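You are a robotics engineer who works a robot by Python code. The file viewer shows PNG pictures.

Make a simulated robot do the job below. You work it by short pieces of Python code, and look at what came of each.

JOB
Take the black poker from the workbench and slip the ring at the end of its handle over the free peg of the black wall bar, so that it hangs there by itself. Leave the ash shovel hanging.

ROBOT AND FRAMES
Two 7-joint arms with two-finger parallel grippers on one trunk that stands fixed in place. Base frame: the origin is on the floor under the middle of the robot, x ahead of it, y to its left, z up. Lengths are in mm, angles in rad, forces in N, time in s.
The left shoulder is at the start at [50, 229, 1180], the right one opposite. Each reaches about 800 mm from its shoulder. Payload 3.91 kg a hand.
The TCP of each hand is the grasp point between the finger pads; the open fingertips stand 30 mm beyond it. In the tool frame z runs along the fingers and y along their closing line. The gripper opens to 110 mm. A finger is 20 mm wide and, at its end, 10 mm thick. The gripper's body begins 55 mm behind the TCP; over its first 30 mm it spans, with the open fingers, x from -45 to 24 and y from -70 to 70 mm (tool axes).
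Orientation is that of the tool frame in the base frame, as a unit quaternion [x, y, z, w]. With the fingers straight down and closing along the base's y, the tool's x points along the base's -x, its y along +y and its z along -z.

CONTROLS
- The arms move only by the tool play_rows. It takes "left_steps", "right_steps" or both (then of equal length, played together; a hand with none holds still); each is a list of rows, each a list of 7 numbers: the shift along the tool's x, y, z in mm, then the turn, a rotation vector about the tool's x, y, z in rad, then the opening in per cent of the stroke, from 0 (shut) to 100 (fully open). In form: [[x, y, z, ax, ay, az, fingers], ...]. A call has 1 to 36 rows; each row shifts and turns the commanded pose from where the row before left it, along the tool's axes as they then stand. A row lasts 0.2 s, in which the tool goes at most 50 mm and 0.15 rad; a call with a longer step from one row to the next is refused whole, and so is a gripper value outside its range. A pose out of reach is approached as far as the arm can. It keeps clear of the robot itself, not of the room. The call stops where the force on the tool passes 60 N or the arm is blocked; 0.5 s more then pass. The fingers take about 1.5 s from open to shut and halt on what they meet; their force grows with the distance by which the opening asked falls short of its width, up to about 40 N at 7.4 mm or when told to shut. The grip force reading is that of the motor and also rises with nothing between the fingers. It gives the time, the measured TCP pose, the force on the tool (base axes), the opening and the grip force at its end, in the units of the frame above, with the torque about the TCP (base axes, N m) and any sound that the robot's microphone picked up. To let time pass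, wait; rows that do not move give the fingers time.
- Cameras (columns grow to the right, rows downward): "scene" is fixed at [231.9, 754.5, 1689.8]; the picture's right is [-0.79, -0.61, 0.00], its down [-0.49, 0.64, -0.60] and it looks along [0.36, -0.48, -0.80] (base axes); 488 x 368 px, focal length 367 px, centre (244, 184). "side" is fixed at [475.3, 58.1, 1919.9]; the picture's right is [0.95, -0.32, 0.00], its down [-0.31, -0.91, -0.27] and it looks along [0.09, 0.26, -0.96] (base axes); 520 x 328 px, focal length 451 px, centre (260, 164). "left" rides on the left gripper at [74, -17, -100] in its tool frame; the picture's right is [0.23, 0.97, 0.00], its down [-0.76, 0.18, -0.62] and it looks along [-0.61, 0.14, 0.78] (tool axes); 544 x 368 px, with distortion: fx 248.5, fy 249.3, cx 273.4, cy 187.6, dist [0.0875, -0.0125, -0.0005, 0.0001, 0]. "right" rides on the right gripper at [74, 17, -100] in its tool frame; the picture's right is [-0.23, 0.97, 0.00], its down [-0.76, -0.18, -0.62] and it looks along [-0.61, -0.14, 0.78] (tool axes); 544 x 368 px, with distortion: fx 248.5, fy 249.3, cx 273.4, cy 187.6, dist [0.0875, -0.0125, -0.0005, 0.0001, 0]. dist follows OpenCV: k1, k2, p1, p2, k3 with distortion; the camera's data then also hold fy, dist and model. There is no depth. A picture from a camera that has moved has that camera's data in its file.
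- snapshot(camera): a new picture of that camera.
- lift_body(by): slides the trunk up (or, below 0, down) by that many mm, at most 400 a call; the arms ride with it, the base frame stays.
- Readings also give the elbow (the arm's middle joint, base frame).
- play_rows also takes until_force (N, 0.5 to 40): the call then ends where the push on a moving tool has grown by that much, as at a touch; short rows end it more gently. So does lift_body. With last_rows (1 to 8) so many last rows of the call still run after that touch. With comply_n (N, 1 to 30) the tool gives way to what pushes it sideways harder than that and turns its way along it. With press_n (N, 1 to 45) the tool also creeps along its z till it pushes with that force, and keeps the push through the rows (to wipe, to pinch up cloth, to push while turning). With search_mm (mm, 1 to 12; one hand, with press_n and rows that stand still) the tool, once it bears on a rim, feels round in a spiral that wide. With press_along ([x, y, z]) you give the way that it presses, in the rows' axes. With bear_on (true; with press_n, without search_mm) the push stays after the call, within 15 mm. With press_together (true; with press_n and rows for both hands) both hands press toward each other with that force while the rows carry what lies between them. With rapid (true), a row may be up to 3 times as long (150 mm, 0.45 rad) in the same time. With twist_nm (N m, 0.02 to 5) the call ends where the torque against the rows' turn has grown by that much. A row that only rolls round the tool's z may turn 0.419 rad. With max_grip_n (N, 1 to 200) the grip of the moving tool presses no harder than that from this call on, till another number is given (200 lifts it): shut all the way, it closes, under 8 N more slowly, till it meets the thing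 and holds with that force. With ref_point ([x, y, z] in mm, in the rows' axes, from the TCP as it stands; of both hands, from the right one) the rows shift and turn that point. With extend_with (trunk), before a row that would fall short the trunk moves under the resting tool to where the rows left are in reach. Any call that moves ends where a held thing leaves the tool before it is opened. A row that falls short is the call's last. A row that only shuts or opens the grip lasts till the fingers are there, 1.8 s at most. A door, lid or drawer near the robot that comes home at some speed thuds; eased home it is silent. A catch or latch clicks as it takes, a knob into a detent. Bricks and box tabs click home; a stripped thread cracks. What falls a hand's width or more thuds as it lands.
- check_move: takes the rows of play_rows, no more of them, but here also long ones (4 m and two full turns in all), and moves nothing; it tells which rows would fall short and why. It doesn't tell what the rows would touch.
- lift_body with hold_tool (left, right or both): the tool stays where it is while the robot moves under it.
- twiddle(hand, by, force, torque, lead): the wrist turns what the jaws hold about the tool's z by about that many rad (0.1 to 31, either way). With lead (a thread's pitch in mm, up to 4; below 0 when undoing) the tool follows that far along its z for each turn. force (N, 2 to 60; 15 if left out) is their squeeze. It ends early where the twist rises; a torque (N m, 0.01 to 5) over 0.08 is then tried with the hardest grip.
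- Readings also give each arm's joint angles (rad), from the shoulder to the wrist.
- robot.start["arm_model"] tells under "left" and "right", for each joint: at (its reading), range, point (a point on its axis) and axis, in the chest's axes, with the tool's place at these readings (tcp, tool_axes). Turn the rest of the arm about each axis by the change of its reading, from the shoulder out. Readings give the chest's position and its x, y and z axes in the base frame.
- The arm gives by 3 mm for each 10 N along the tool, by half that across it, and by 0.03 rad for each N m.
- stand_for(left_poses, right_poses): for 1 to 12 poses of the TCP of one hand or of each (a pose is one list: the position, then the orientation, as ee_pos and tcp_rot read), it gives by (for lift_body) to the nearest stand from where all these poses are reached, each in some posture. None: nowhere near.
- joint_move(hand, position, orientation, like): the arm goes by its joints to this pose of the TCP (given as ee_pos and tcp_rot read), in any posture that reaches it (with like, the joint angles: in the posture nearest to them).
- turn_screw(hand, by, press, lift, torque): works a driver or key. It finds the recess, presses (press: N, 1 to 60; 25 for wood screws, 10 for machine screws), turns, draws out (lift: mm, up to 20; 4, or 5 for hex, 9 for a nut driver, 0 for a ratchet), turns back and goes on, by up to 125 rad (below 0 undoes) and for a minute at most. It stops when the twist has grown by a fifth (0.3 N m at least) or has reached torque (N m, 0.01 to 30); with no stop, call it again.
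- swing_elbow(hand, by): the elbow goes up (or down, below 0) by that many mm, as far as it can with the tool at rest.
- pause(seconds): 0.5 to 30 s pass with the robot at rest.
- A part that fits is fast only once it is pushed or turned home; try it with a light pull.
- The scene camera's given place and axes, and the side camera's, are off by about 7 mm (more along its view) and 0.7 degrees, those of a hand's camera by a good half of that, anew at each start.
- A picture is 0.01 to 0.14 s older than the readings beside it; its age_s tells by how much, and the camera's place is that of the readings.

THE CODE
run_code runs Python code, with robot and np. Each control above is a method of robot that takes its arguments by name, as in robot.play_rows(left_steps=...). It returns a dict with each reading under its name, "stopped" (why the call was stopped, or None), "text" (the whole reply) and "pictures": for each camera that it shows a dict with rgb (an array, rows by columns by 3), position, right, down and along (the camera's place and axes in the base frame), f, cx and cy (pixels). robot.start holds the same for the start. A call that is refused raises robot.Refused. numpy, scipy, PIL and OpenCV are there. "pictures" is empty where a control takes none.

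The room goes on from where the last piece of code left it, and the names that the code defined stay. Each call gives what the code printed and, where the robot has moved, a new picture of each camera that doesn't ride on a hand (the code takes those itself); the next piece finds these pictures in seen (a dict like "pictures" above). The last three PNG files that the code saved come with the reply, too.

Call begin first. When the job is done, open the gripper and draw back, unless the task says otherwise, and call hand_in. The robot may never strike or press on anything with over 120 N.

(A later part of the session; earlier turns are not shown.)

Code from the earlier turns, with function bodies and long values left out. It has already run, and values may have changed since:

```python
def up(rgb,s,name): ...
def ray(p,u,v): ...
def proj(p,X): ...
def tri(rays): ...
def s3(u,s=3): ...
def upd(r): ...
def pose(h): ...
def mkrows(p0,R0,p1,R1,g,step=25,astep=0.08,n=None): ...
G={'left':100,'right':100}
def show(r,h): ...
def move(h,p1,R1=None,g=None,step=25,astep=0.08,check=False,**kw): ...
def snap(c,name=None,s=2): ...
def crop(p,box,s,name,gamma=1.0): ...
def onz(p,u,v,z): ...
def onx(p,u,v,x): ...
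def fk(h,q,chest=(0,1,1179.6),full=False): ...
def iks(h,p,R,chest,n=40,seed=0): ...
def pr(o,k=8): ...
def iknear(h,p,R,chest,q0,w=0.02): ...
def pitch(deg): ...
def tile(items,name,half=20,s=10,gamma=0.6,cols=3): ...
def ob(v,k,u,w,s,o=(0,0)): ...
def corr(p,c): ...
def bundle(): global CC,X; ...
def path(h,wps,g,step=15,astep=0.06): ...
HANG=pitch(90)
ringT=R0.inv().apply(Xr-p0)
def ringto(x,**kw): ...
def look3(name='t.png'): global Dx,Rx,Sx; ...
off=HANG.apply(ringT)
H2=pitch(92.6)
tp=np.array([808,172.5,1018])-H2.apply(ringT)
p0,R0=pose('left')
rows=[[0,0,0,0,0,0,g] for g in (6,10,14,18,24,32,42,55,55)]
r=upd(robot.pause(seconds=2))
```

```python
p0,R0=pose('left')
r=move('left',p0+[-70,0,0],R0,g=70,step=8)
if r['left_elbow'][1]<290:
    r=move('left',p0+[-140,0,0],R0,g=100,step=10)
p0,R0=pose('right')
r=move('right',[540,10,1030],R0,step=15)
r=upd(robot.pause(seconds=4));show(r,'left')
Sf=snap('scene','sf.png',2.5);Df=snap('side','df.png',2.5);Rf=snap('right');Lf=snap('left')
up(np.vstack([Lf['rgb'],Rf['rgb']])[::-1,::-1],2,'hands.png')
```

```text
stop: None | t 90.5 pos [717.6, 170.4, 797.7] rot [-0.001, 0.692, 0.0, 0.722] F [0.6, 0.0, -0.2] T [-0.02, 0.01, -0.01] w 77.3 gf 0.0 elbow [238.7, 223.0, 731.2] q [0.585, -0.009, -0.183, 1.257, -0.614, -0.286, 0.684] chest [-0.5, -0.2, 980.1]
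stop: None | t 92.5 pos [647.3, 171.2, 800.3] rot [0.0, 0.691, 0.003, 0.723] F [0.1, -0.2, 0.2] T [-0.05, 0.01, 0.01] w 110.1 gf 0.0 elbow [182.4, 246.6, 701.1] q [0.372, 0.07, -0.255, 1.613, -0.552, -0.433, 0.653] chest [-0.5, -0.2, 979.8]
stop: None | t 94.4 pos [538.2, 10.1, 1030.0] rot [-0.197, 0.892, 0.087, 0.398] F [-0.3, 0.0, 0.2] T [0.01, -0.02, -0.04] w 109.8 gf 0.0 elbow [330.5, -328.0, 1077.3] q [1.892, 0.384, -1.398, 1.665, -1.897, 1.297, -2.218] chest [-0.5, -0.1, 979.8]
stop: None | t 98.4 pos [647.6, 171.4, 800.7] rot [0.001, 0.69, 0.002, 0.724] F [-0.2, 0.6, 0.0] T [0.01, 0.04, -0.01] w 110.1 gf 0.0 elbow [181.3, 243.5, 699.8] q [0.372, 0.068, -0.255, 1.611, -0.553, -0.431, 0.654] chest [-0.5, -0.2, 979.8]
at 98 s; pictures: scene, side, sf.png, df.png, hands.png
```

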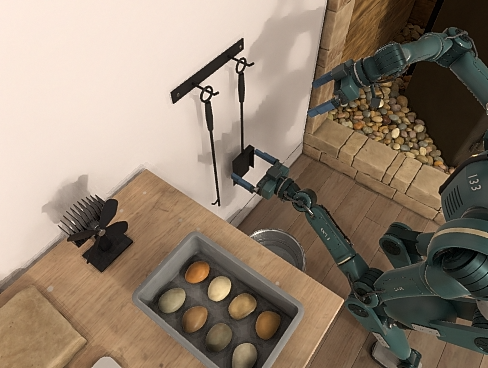

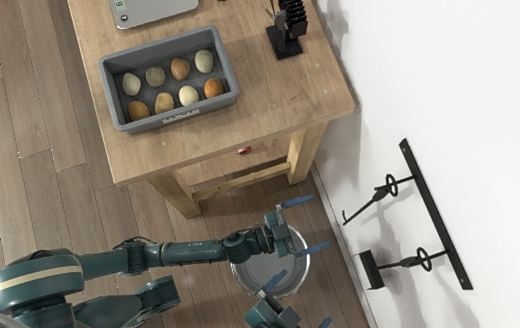

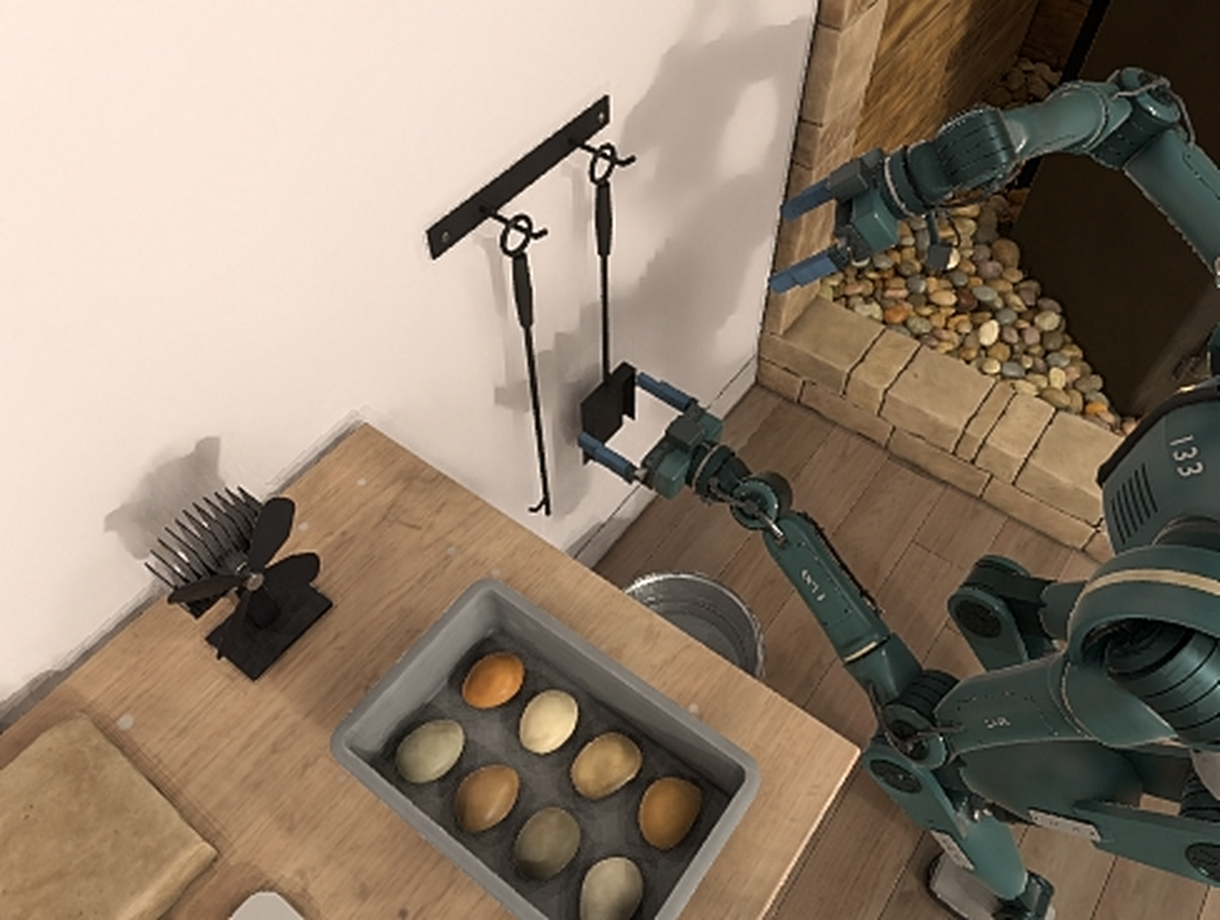

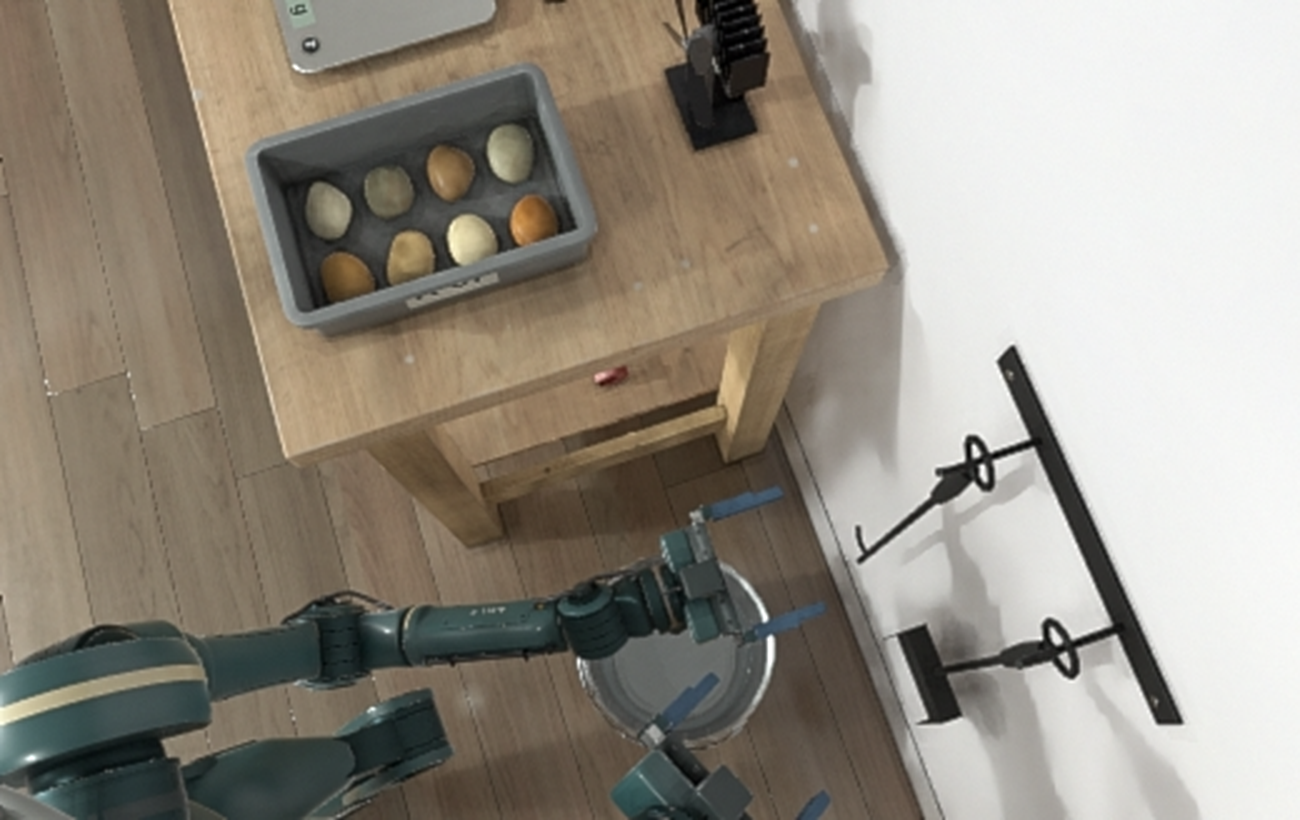

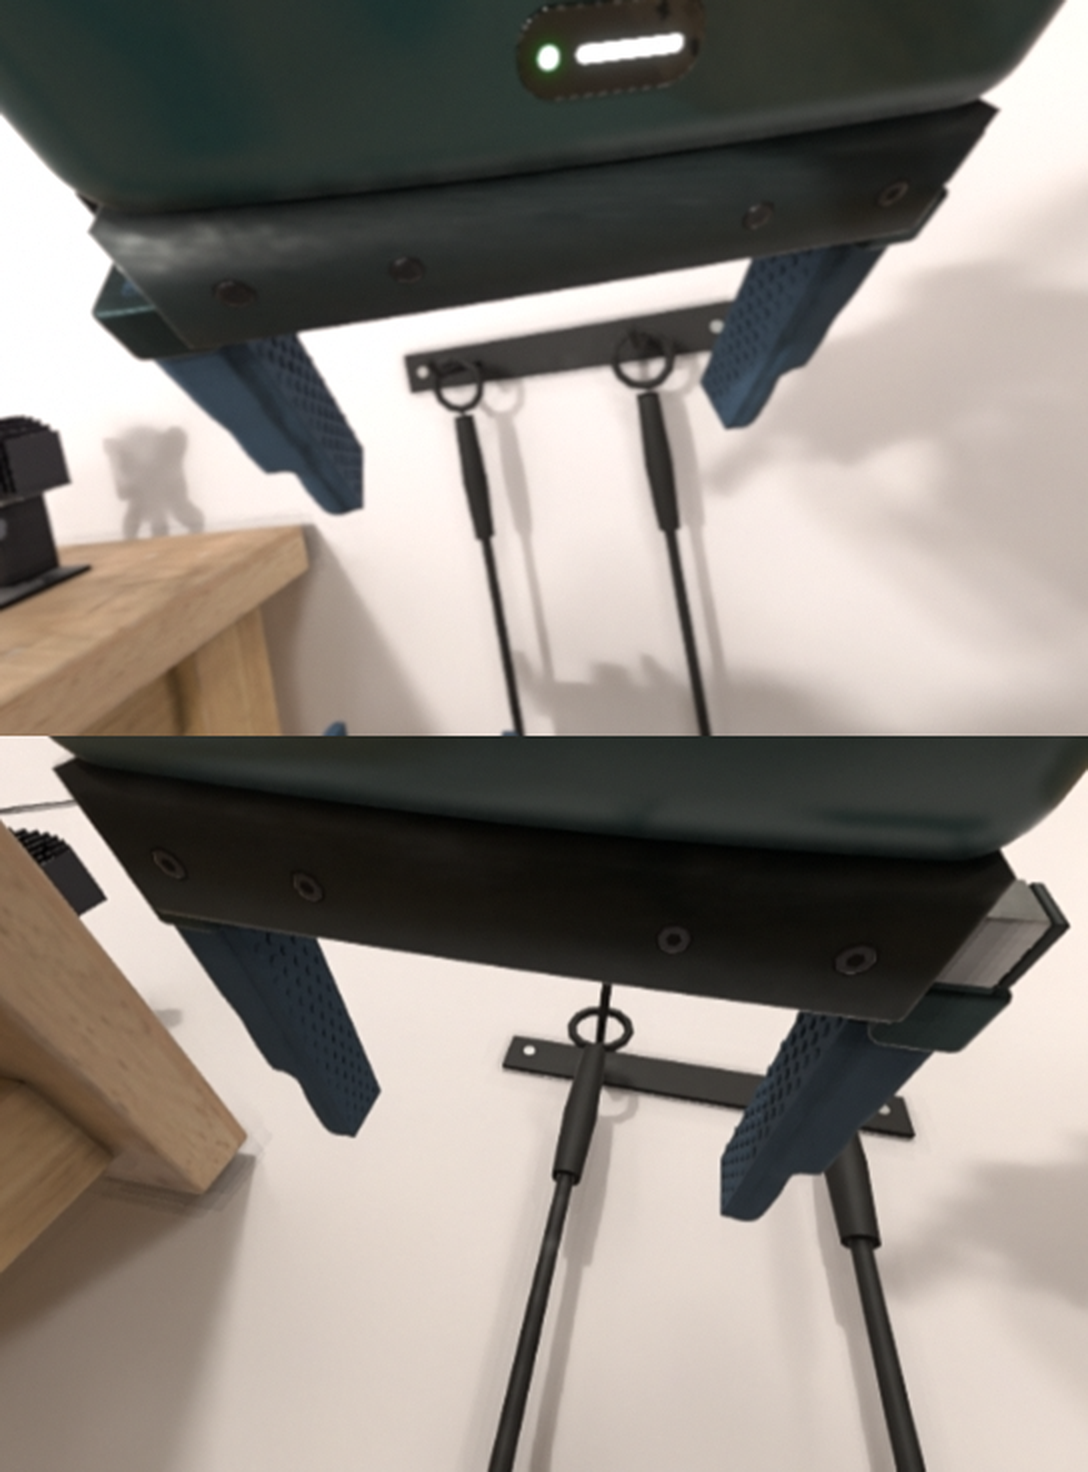

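Request:
hand_in()

```text
Handed in.
```

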